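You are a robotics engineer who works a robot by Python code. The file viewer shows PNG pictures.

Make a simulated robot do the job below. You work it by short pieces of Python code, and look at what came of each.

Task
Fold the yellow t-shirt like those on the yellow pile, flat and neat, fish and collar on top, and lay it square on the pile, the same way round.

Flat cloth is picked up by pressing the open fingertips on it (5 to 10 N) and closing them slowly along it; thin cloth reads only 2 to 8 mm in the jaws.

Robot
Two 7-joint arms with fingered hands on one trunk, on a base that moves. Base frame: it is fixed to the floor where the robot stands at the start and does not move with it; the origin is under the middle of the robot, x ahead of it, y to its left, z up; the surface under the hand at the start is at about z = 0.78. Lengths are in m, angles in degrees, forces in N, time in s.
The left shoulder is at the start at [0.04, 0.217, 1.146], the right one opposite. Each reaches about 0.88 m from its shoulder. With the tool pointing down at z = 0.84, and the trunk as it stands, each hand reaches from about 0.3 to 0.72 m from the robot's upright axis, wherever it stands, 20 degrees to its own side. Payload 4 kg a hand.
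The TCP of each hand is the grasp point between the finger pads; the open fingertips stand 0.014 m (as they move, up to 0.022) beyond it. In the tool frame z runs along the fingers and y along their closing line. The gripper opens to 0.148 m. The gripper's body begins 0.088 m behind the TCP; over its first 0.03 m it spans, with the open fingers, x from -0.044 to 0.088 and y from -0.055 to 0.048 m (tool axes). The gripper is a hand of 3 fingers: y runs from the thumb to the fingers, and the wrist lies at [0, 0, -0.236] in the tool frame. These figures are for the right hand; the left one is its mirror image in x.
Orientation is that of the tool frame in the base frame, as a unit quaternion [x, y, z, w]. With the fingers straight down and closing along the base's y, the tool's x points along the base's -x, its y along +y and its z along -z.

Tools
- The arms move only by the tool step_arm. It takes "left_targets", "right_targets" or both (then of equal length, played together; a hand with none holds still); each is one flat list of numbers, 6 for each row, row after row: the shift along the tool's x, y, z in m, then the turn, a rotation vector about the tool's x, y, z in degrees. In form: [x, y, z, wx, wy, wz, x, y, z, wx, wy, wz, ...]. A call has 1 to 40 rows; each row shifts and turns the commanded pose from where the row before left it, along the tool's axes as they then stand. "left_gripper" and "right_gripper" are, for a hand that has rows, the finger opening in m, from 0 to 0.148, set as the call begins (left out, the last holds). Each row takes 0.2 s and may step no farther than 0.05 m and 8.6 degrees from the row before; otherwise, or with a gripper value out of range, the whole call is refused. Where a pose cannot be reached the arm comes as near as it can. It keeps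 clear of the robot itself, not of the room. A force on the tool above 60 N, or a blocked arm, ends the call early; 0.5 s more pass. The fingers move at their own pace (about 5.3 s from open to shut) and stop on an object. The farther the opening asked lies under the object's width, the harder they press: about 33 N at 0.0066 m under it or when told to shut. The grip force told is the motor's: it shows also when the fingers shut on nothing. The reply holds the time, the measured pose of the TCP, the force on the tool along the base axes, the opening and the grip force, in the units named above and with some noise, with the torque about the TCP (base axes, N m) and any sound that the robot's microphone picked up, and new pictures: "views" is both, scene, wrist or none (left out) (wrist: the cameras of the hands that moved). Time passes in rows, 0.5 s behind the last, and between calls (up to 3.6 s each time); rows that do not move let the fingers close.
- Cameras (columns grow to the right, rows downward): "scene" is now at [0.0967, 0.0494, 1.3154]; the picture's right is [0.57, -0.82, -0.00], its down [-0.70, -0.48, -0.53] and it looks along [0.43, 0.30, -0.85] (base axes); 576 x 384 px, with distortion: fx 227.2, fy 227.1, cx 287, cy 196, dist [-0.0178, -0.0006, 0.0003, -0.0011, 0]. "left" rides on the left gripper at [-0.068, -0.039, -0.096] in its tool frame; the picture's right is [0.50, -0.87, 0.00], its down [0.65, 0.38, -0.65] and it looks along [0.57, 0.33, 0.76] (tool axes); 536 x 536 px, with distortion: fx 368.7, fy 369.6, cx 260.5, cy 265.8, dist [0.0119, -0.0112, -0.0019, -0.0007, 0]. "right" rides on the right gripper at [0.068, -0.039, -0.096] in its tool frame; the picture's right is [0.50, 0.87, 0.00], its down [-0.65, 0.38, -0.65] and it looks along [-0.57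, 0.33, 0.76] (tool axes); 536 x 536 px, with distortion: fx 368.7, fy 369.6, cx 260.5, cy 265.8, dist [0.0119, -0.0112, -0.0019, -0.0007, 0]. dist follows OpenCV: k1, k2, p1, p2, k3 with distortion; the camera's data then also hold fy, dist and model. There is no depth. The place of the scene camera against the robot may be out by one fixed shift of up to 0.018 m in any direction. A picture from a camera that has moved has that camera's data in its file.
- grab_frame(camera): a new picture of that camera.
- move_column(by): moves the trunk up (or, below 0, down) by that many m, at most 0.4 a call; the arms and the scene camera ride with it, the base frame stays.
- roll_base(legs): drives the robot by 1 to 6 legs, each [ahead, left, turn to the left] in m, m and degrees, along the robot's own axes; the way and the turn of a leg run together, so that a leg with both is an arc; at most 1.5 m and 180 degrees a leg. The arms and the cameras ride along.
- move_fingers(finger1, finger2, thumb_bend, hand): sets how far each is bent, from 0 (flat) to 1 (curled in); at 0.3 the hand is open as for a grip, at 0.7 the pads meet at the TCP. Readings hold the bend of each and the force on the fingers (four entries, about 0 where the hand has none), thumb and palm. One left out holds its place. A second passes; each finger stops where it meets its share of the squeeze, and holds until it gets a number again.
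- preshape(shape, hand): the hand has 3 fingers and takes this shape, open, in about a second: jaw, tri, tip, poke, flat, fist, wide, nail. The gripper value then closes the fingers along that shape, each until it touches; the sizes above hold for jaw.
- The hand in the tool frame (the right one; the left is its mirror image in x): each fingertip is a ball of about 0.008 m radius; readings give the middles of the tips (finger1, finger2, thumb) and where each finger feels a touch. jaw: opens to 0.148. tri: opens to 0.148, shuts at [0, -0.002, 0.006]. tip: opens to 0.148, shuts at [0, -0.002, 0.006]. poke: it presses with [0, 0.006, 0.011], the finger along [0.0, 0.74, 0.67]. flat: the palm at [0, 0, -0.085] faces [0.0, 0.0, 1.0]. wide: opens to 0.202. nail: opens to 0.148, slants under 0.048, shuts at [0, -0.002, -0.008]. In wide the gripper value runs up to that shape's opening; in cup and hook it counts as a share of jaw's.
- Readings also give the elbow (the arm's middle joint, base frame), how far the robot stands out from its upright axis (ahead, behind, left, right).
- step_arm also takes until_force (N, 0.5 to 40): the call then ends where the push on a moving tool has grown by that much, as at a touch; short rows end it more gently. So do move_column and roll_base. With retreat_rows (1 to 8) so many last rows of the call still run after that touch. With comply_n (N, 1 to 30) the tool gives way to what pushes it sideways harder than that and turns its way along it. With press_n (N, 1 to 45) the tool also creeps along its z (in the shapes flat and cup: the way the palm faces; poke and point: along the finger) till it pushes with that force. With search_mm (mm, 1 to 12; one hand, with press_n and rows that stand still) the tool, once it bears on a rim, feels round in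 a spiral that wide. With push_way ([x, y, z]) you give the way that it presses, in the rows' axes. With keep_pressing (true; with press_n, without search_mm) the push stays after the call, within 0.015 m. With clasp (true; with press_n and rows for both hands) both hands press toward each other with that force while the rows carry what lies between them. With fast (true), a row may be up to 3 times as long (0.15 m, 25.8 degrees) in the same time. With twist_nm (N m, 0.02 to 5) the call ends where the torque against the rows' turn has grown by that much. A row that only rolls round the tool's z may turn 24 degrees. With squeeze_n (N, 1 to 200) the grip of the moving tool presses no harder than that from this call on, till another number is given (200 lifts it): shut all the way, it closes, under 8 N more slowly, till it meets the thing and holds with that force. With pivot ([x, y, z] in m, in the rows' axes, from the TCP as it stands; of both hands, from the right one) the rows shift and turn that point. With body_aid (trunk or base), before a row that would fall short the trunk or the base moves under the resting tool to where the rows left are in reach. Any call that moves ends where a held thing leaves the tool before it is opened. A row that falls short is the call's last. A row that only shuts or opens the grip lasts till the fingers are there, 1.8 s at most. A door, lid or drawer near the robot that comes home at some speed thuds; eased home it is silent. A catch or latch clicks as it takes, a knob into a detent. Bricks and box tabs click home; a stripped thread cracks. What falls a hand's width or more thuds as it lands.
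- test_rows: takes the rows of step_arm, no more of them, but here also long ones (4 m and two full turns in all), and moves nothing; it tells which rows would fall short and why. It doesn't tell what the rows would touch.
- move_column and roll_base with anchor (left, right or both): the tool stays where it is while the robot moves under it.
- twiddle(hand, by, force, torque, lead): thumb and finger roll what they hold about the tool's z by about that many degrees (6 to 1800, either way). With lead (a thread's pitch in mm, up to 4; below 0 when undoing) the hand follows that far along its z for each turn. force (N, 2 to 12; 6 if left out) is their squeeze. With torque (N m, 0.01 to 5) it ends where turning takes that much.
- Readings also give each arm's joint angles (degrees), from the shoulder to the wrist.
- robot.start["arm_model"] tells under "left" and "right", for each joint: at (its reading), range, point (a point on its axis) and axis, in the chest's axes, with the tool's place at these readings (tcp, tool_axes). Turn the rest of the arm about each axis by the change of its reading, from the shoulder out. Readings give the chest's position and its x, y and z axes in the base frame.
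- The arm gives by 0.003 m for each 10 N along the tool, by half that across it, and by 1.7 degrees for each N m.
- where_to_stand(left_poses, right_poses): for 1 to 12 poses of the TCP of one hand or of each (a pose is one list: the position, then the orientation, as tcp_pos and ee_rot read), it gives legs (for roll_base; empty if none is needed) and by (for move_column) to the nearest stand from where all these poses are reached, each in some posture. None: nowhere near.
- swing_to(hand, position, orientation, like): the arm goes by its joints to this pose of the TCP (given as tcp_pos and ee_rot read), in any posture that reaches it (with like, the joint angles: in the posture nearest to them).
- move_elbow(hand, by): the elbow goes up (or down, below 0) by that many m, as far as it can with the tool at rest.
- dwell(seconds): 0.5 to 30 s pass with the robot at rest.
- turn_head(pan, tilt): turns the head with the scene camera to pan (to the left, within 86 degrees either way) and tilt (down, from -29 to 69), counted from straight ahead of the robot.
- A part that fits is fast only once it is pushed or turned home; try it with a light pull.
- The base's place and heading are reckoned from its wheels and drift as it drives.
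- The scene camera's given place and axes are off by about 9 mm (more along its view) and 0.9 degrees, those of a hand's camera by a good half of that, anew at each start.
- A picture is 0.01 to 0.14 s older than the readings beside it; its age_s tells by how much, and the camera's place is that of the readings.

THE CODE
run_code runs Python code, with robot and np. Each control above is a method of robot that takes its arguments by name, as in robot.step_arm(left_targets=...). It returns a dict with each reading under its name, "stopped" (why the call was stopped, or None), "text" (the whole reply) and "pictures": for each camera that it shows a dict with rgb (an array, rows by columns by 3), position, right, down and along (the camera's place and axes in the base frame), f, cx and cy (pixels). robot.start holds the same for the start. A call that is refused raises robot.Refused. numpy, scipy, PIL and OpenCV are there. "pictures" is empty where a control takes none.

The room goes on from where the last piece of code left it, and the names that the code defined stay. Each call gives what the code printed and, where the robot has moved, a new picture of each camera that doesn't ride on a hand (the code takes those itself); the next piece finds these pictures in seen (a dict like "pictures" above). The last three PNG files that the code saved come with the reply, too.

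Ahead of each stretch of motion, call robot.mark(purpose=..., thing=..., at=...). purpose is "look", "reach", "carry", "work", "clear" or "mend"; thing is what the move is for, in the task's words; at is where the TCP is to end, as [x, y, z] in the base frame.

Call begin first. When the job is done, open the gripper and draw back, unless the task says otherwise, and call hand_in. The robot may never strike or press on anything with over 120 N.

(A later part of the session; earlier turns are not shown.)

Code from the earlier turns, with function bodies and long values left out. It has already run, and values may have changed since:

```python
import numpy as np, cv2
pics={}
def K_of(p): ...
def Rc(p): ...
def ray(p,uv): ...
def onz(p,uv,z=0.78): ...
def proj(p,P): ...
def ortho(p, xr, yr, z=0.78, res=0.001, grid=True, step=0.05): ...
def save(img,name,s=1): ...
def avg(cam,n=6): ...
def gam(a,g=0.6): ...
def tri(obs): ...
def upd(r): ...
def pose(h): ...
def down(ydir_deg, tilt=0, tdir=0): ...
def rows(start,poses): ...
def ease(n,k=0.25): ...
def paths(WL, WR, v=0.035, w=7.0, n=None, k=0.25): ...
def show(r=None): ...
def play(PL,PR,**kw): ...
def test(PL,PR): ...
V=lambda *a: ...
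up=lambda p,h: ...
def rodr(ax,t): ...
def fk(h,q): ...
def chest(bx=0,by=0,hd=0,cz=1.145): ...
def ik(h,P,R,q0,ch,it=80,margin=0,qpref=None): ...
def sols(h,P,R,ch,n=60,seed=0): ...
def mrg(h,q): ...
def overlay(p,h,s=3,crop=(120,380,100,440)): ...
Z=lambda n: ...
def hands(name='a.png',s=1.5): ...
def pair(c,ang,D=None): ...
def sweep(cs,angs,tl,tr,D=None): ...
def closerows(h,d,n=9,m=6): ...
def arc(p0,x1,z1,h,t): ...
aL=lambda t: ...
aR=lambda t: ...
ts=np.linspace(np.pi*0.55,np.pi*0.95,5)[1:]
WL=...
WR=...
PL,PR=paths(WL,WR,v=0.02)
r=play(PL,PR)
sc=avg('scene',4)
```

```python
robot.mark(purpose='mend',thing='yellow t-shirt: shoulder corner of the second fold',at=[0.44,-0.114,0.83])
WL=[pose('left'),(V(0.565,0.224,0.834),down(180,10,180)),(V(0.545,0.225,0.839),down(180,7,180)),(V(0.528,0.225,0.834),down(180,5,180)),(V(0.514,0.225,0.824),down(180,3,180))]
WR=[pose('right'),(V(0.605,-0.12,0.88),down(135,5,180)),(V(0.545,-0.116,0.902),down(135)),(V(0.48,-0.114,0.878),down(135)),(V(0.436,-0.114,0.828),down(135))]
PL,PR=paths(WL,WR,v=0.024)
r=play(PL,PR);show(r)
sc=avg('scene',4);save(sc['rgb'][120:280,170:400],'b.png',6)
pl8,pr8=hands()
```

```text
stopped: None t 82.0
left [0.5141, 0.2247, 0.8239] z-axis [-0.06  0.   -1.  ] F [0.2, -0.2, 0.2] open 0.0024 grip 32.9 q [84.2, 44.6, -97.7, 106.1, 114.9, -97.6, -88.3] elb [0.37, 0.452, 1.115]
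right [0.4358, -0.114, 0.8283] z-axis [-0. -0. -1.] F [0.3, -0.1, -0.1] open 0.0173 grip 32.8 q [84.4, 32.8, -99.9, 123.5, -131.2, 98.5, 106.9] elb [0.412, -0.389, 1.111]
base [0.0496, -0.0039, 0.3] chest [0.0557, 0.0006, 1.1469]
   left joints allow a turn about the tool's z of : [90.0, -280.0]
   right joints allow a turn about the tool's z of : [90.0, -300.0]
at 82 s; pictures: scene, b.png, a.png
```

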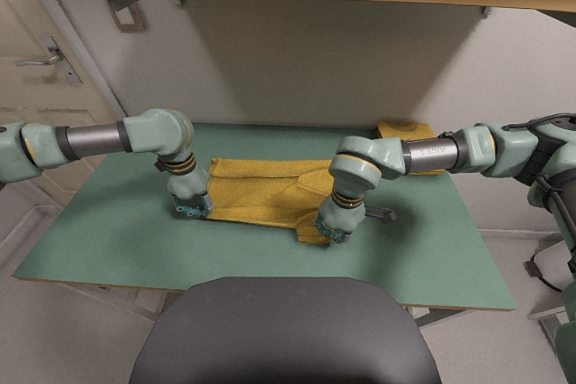

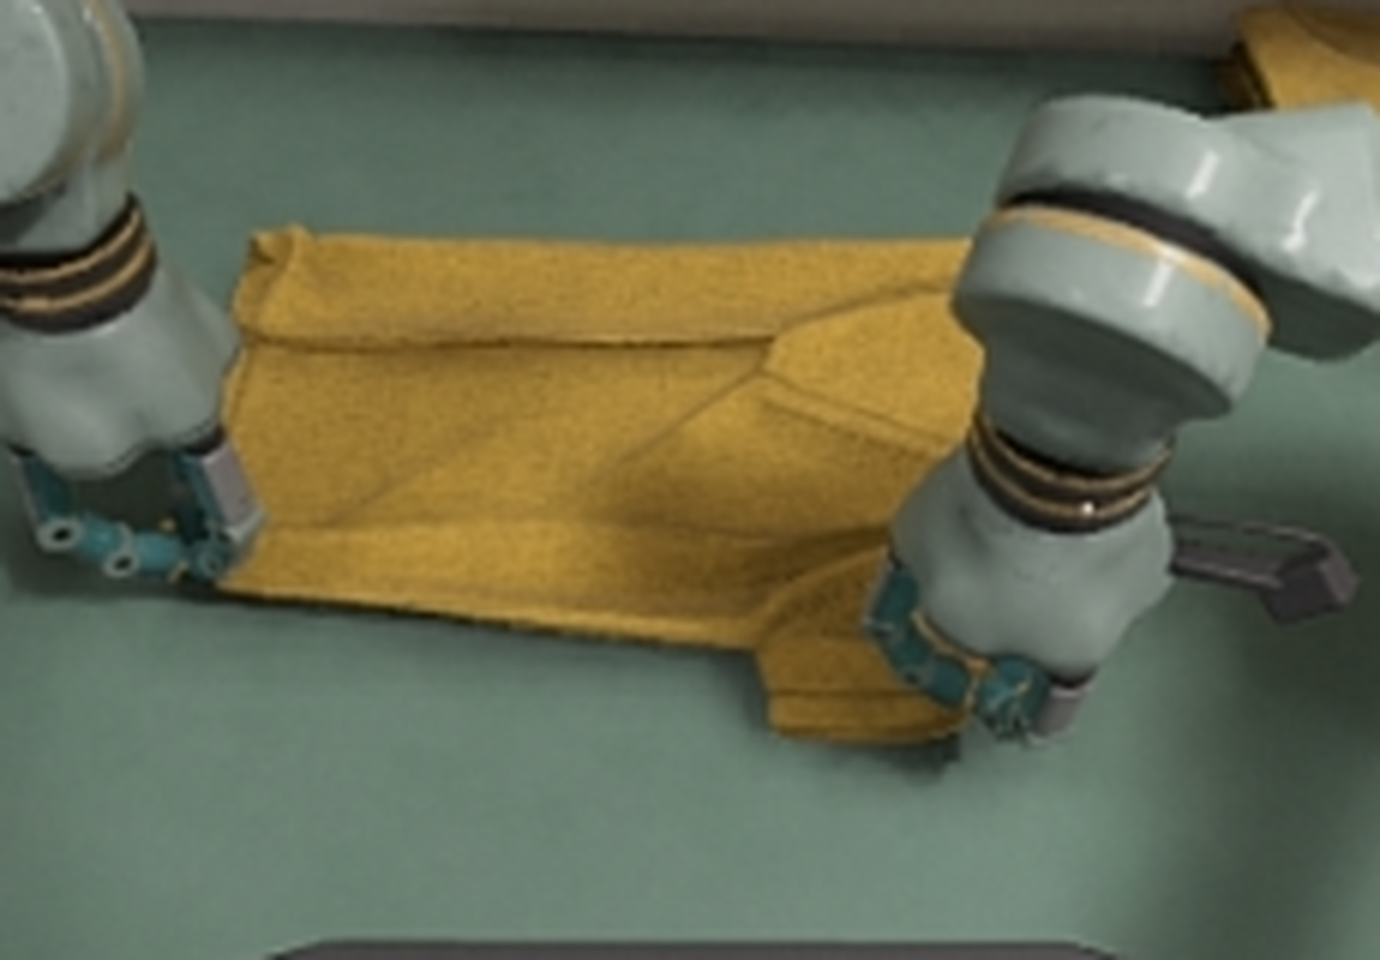

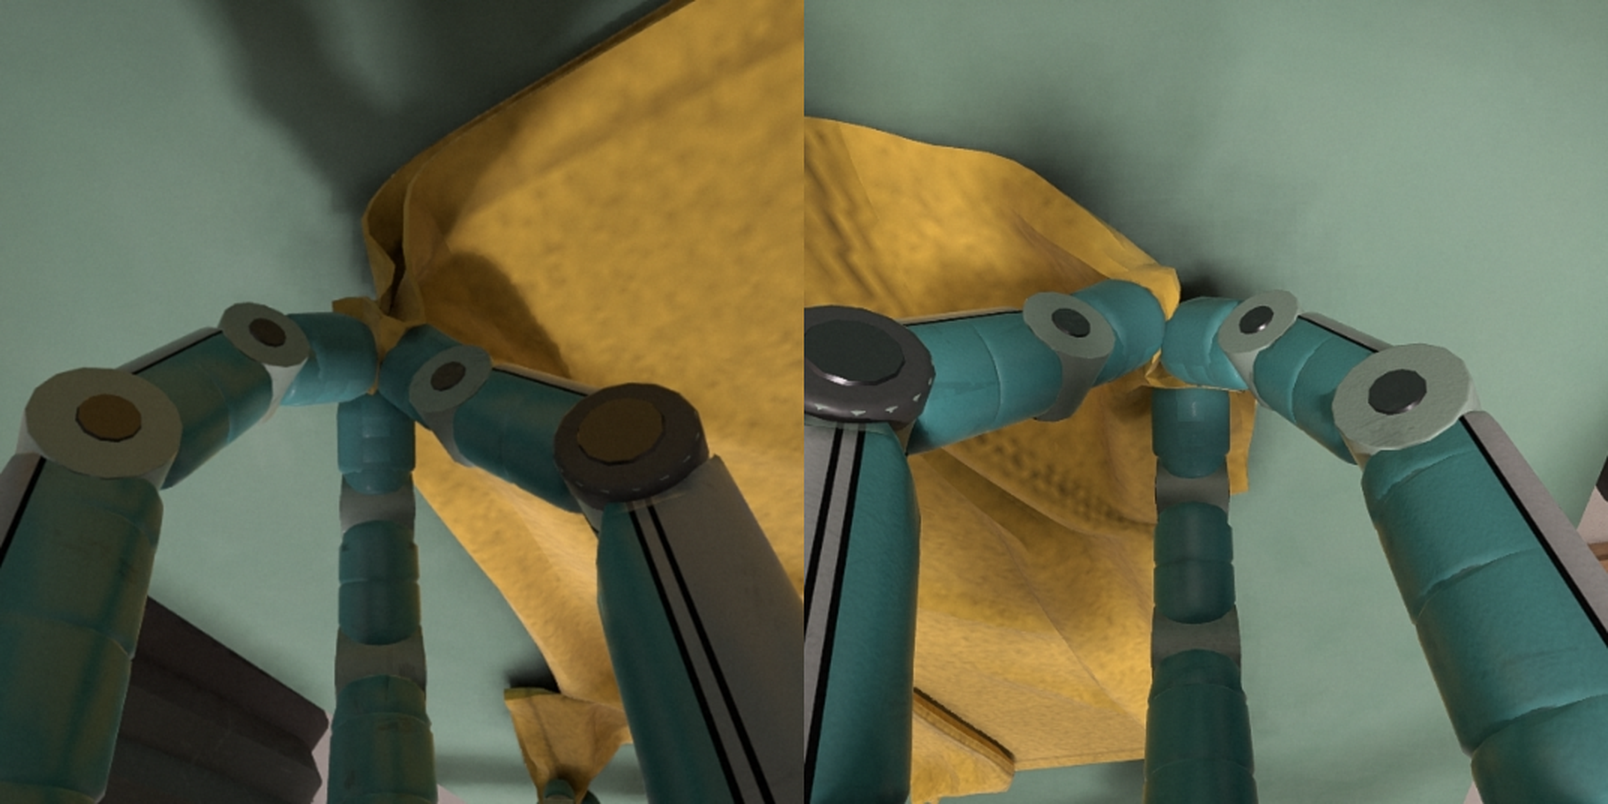

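```python
robot.mark(purpose='work',thing='yellow t-shirt: fold the second side over the back',at=[0.648,-0.122,0.823])
WL=[pose('left'),(V(0.528,0.225,0.832),down(180,5,180)),(V(0.548,0.224,0.836),down(180,8,180)),(V(0.567,0.224,0.831),down(180,11,180)),(V(0.581,0.224,0.820),down(180,14,180))]
WR=[pose('right'),(V(0.49,-0.114,0.870),down(135)),(V(0.55,-0.116,0.886),down(135,2,180)),(V(0.602,-0.119,0.872),down(135,5,180)),(V(0.638,-0.122,0.836),down(135,9,180))]
PL,PR=paths(WL,WR,v=0.02)
r=play(PL,PR);show(r)
sc=avg('scene',4);save(sc['rgb'][120:240,170:400],'b.png',6)
save(ortho(sc,(0.48,0.80),(-0.28,0.32),z=0.787,res=0.0005,step=0.02),'c.png')
pl8,pr8=hands()
```

```text
stopped: None t 85.5
left [0.5804, 0.2244, 0.8202] z-axis [-0.23  0.   -0.97] F [0.1, -0.5, -0.2] open 0.0024 grip 33.3 q [83.9, 32.7, -97.2, 75.7, 130.7, -107.2, -103.3] elb [0.412, 0.389, 1.11]
right [0.638, -0.1209, 0.8356] z-axis [-0.16 -0.   -0.99] F [0.3, 0.3, -0.7] open 0.0172 grip 32.9 q [87.7, 15.6, -101.8, 59.0, -111.4, 102.1, 55.5] elb [0.45, -0.286, 1.127]
base [0.0496, -0.0039, 0.3] chest [0.0569, 0.0008, 1.1469]
   left joints allow a turn about the tool's z of : [100.0, -300.0]
   right joints allow a turn about the tool's z of : [120.0, -220.0]
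at 85 s; pictures: scene, b.png, c.png, a.png
```

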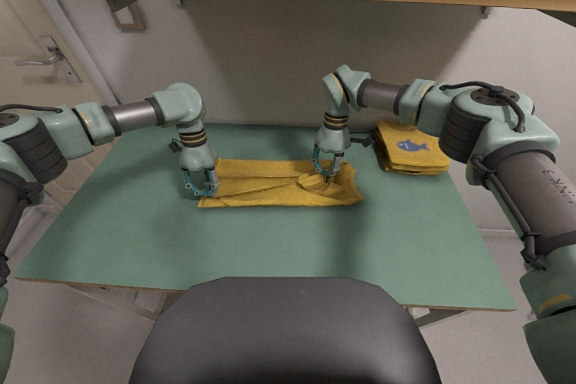

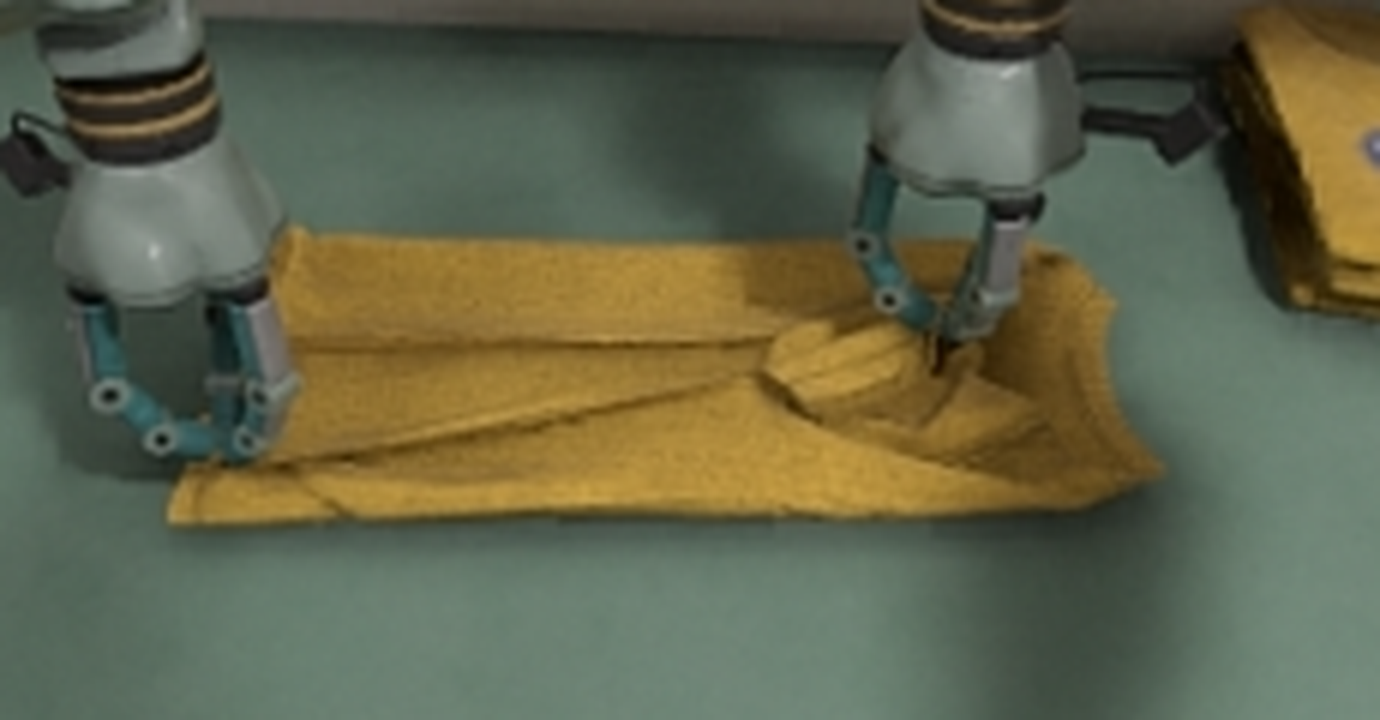

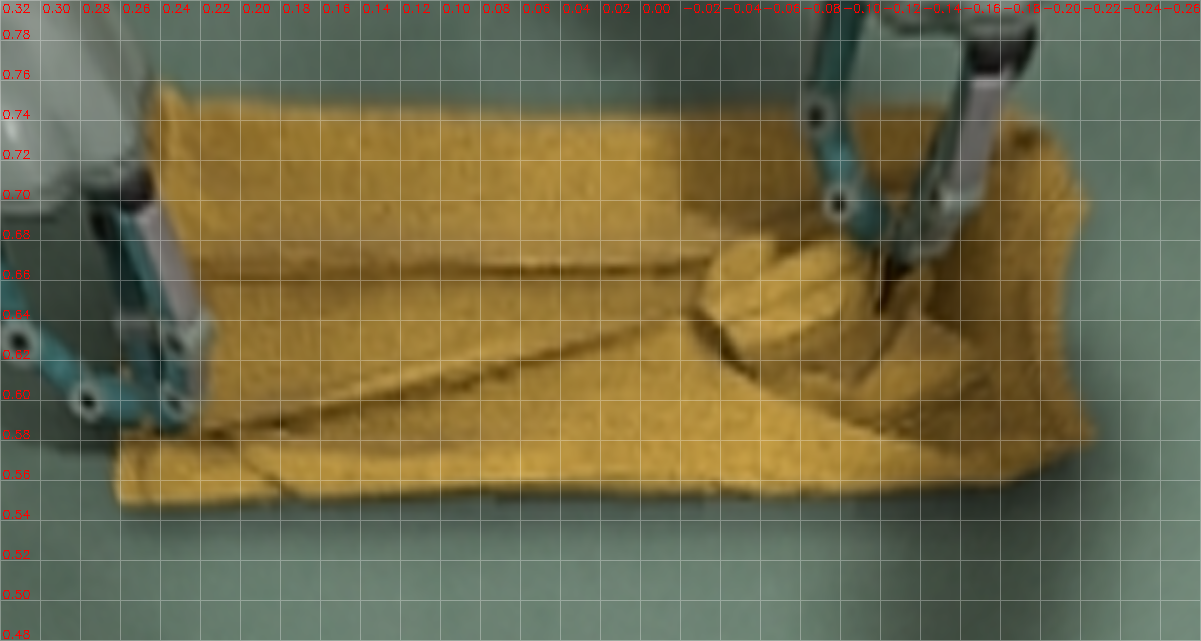

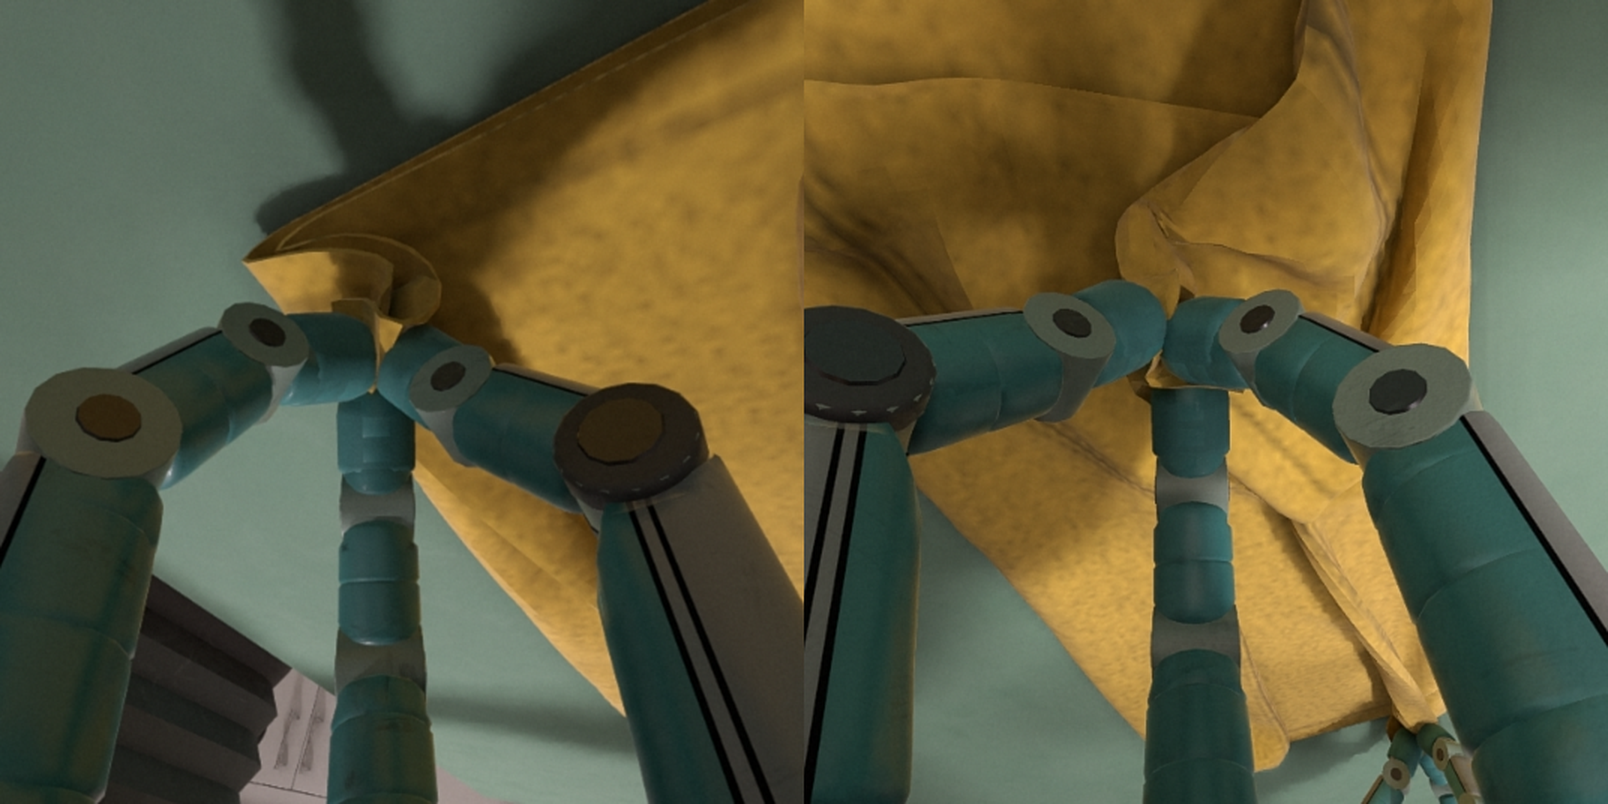

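```python
PL,PR=paths([pose('left'),(V(0.586,0.224,0.813),down(180,15,180))],[pose('right'),(V(0.668,-0.129,0.827),down(135,12,180))],n=4)
r=play(PL,PR);show(r)
sc=avg('scene',4);save(sc['rgb'][120:240,170:400],'b.png',6)
save(ortho(sc,(0.48,0.80),(-0.28,0.32),z=0.787,res=0.0005,step=0.02),'c.png')
pl8,pr8=hands()
```

```text
stopped: None t 87.7
left [0.5865, 0.2236, 0.8129] z-axis [-0.26 -0.   -0.97] F [0.6, -1.2, -0.1] open 0.0024 grip 33.3 q [83.0, 30.7, -97.1, 70.8, 132.1, -108.5, -105.5] elb [0.417, 0.377, 1.104]
right [0.6681, -0.1287, 0.8278] z-axis [-0.21 -0.   -0.98] F [-0.2, 1.2, -0.8] open 0.0172 grip 32.9 q [86.0, 6.3, -105.0, 34.0, -108.3, 107.6, 37.0] elb [0.455, -0.227, 1.114]
base [0.0496, -0.0039, 0.3] chest [0.0569, 0.0008, 1.1469]
   left joints allow a turn about the tool's z of : [100.0, -300.0]
   right joints allow a turn about the tool's z of : [140.0, -210.0]
at 88 s; pictures: scene, b.png, c.png, a.png
```

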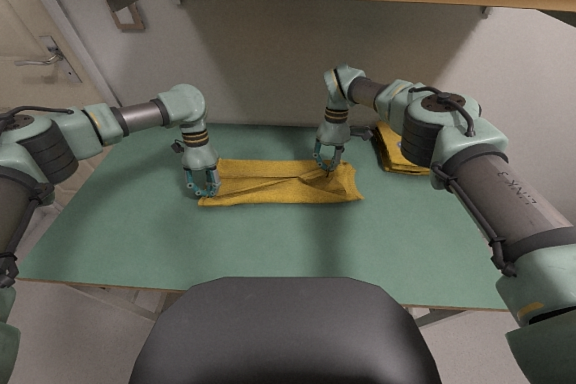

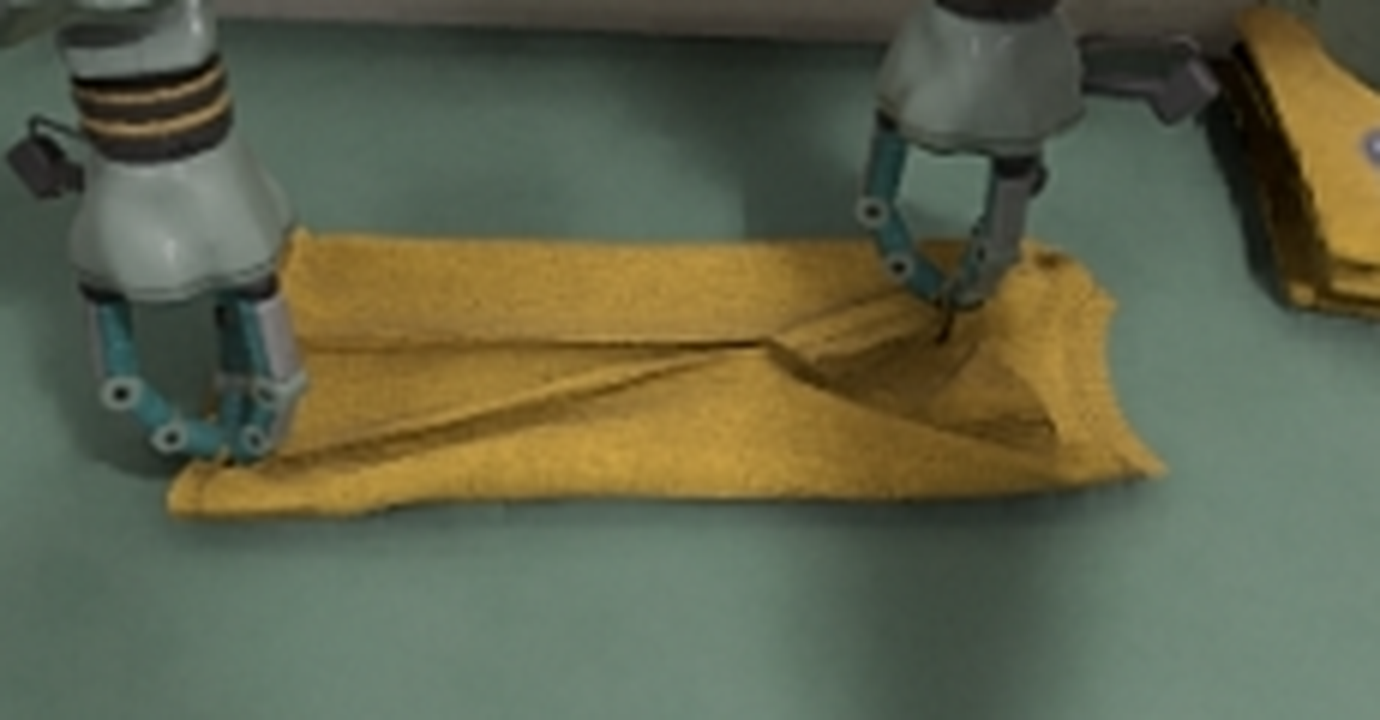

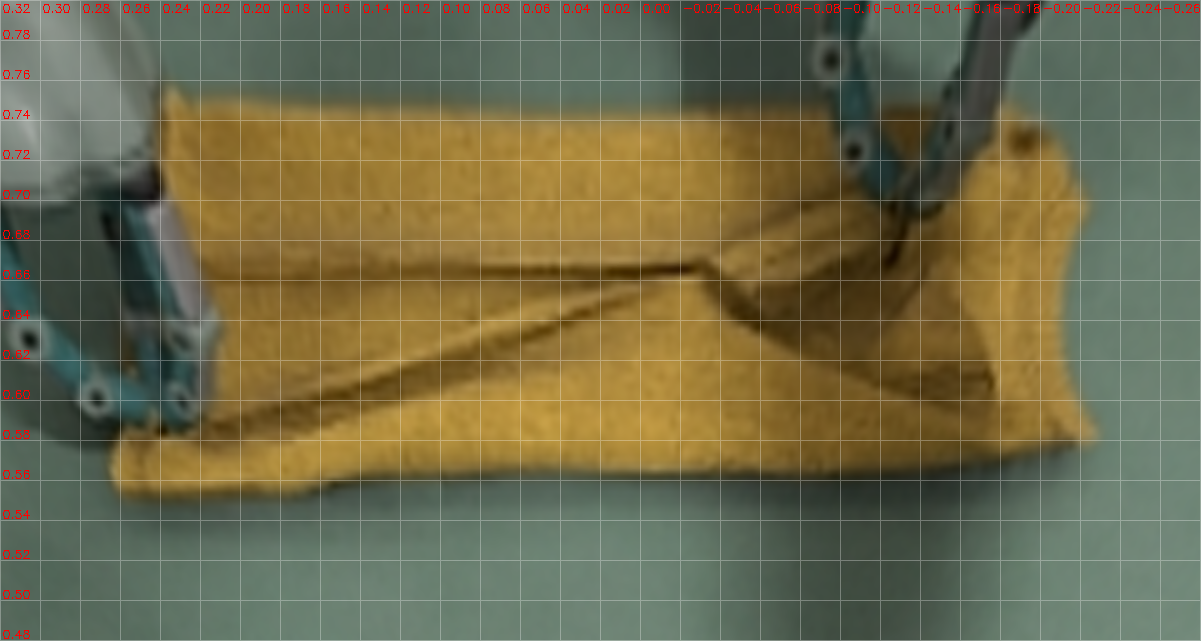

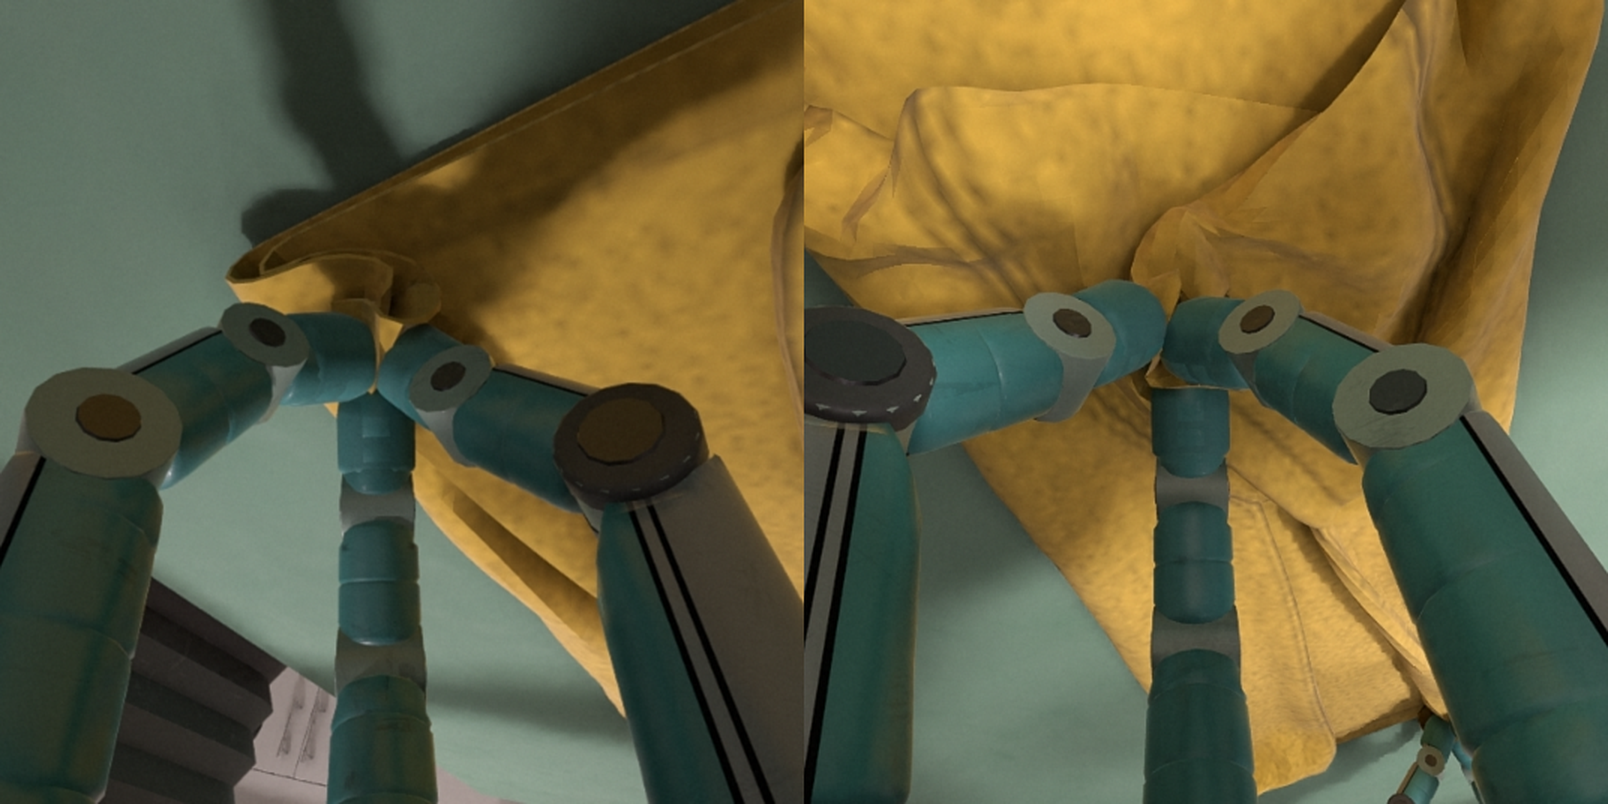

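```python
robot.mark(purpose='clear',thing='yellow t-shirt: let go of the second fold',at=[0.668,-0.129,0.83])
r=upd(robot.step_arm(left_targets=Z(8),right_targets=Z(8),left_gripper=0.04,right_gripper=0.04));show(r)
sc=avg('scene',4);save(sc['rgb'][120:240,170:400],'b.png',6)
save(ortho(sc,(0.48,0.80),(-0.28,0.32),z=0.787,res=0.0005,step=0.02),'c.png')
pl8,pr8=hands()
```

```text
stopped: None t 90.0
left [0.5865, 0.2239, 0.8129] z-axis [-0.26  0.   -0.97] F [0.2, 0.3, -0.2] open 0.0411 grip 0.1 q [83.0, 30.7, -97.1, 70.8, 132.1, -108.5, -105.5] elb [0.417, 0.377, 1.104]
right [0.6675, -0.1293, 0.8272] z-axis [-0.21 -0.   -0.98] F [-0.2, -0.1, -0.2] open 0.0393 grip 0.1 q [86.0, 6.6, -104.9, 34.6, -108.3, 107.4, 37.5] elb [0.455, -0.229, 1.114]
base [0.0496, -0.0039, 0.3] chest [0.057, 0.0009, 1.1469]
   left_mean force : [0.32, -0.18, -0.16]
   right_mean force : [-0.16, 0.33, -0.69]
   left joints allow a turn about the tool's z of : [100.0, -300.0]
   right joints allow a turn about the tool's z of : [140.0, -210.0]
at 90 s; pictures: scene, b.png, c.png, a.png
```

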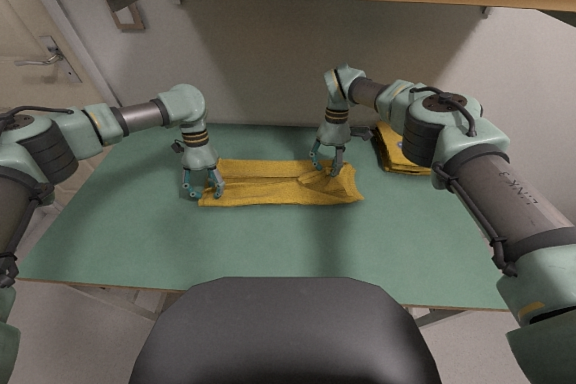

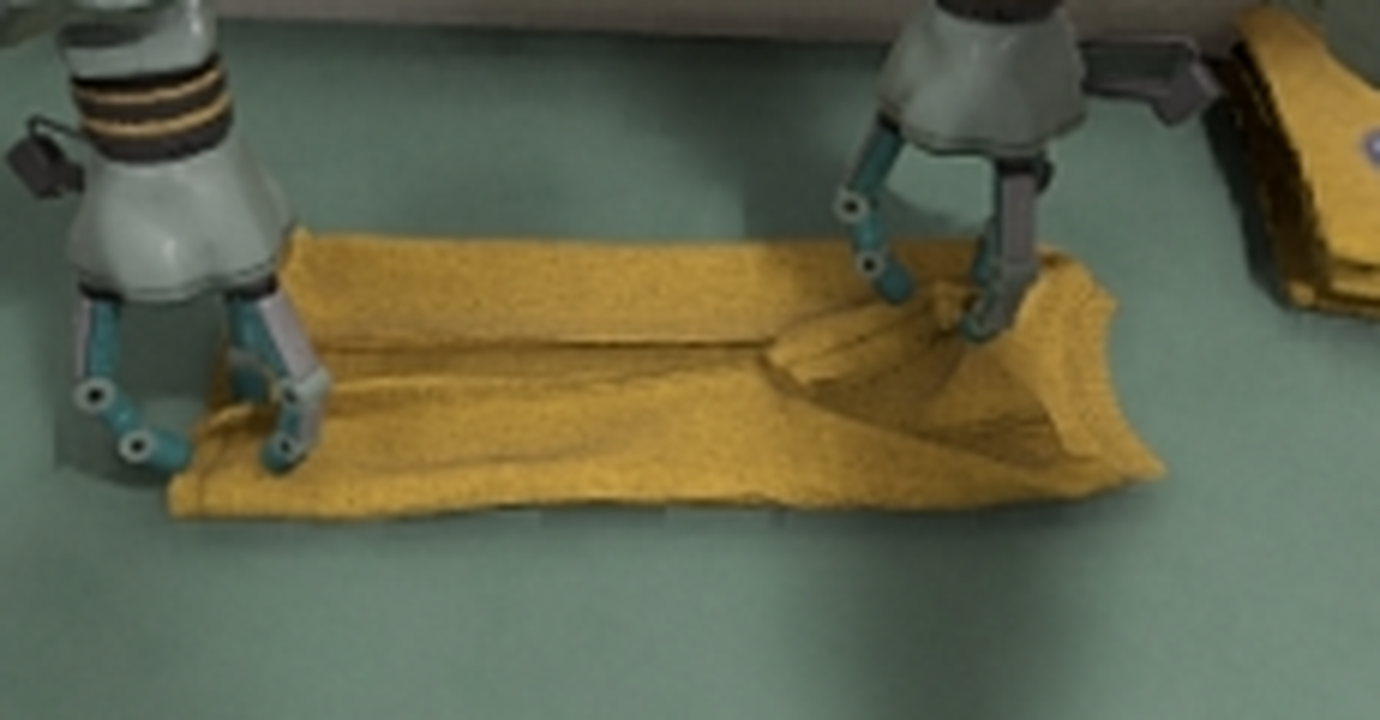

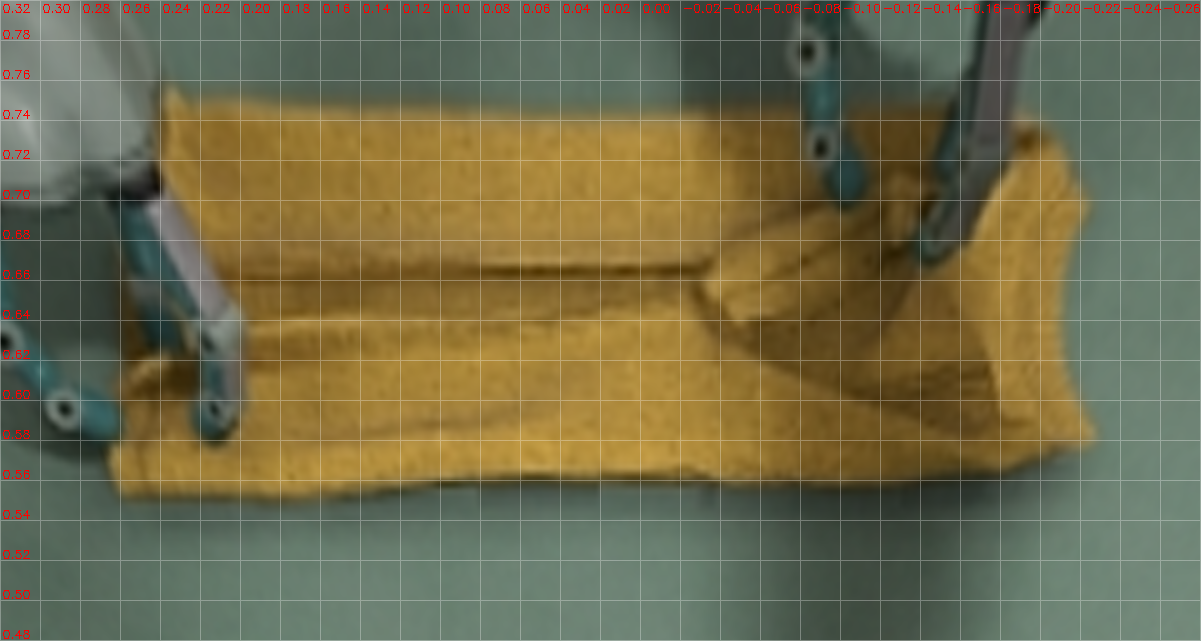

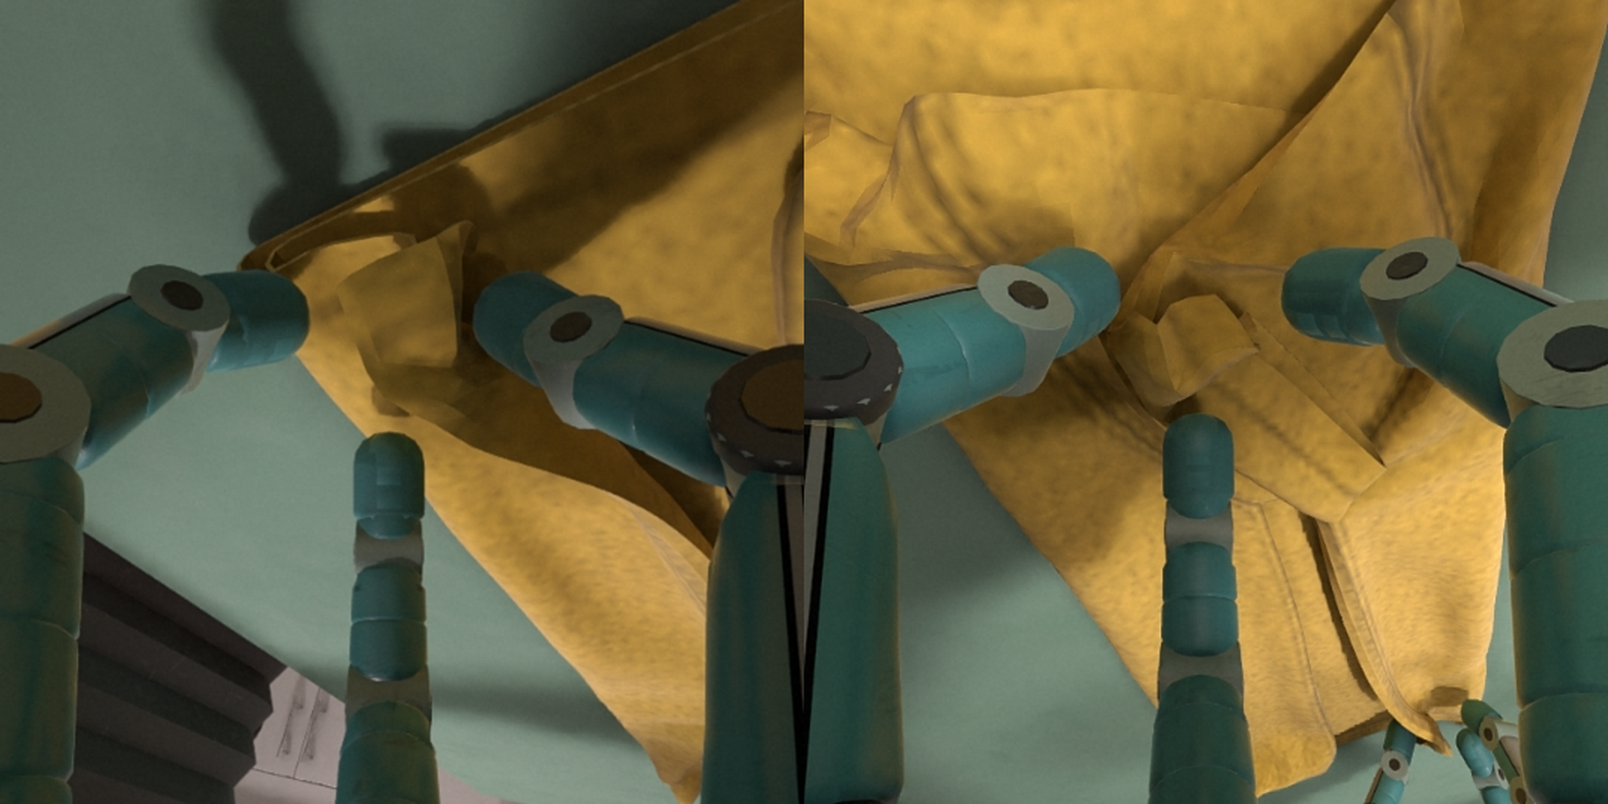

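```python
robot.mark(purpose='work',thing='yellow t-shirt: brush the flap corner and sleeve tip flat',at=[0.73,-0.10,0.86])
WL=[pose('left'),(V(0.607,0.222,0.812),down(180,8,180)),(V(0.640,0.222,0.813),down(180,0)),(V(0.660,0.222,0.822),down(180,0)),(V(0.662,0.222,0.862),down(180))]
WR=[pose('right'),(V(0.672,-0.108,0.821),down(135,5,180)),(V(0.705,-0.098,0.819),down(135,3,0)),(V(0.735,-0.094,0.823),down(135,9,0)),(V(0.73,-0.094,0.866),down(135,9,0))]
PL,PR=paths(WL,WR,v=0.014)
test(PL,PR)
r=play(PL,PR);show(r)
sc=avg('scene',4);save(sc['rgb'][120:240,170:400],'b.png',6)
save(ortho(sc,(0.48,0.80),(-0.28,0.32),z=0.787,res=0.0005,step=0.02),'c.png')
pl8,pr8=hands()
```

```text
every row is in reach
stopped: None t 93.6
left [0.6617, 0.222, 0.8619] z-axis [-0.01  0.   -1.  ] F [0.3, -0.2, -1.0] open 0.041 grip 0.0 q [87.1, 29.6, -93.3, 68.3, 121.2, -102.2, -109.5] elb [0.422, 0.371, 1.128]
right [0.7297, -0.0946, 0.8666] z-axis [ 0.16  0.01 -0.99] F [-0.2, 0.1, -0.3] open 0.0393 grip 0.1 q [89.6, 10.0, -99.8, 50.2, -116.0, 88.9, 59.8] elb [0.455, -0.251, 1.139]
base [0.0496, -0.0039, 0.3] chest [0.057, 0.0009, 1.1454]
   left joints allow a turn about the tool's z of : [70.0, -300.0]
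   right joints allow a turn about the tool's z of : [120.0, -230.0]
at 94 s; pictures: scene, b.png, c.png, a.png
```

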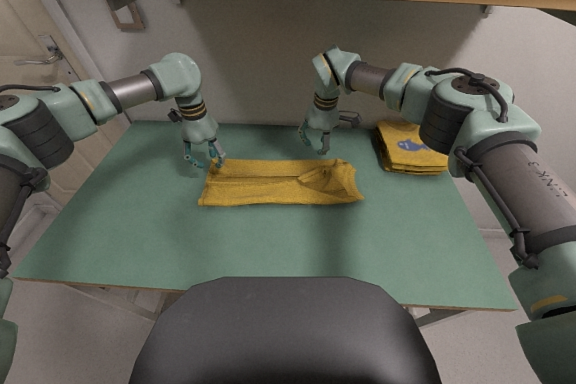

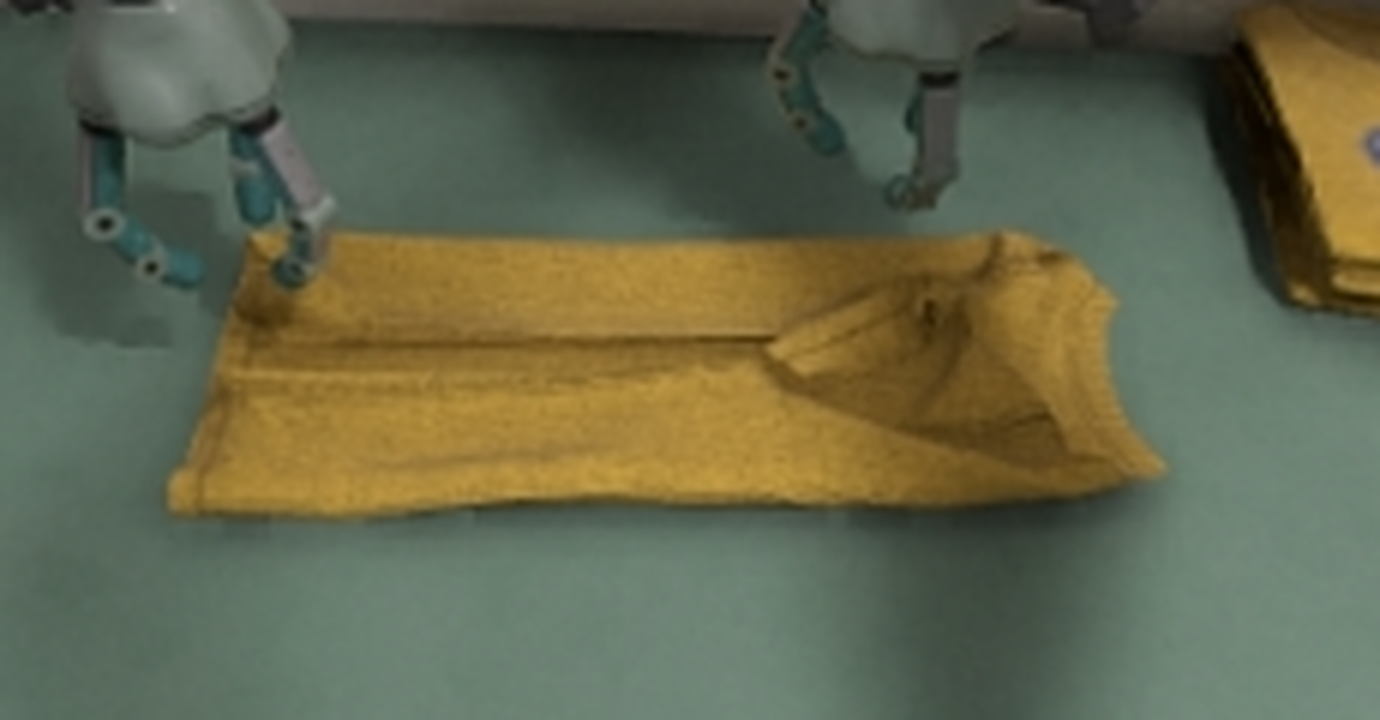

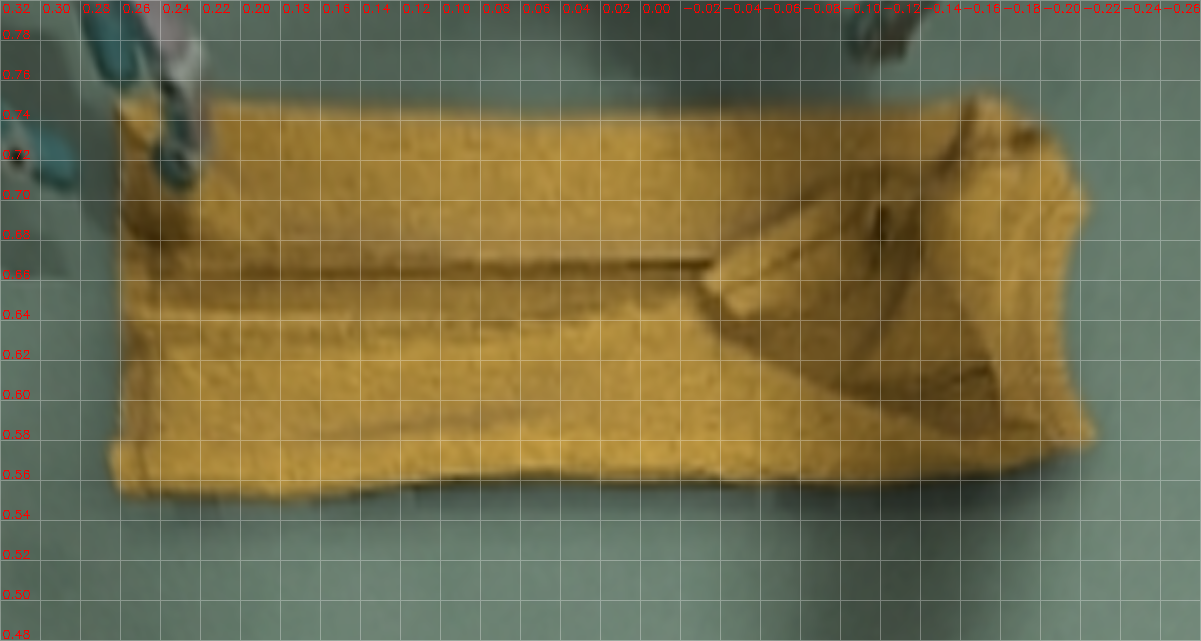

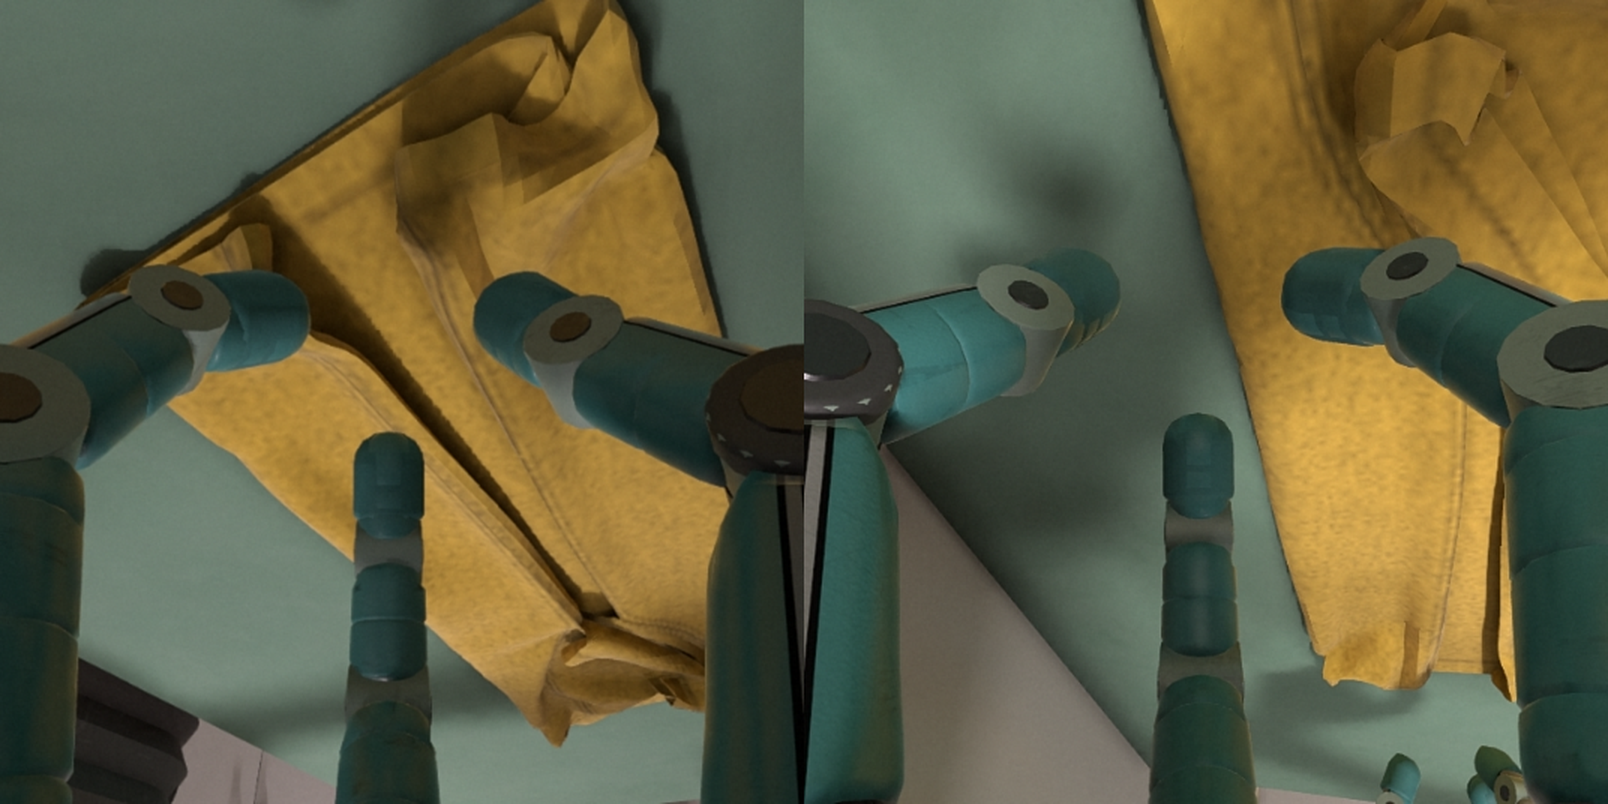

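```python
pics['l9']=pl8;pics['r9']=pr8;pics['s9']=sc
save(pl8['rgb'][380:536,320:536],'a.png',6)
save(pr8['rgb'][0:260,300:536],'b.png',4)
save(avg('scene',10)['rgb'][145:215,280:375],'c.png',13)
```

```text
at 94 s; pictures: a.png, b.png, c.png
```

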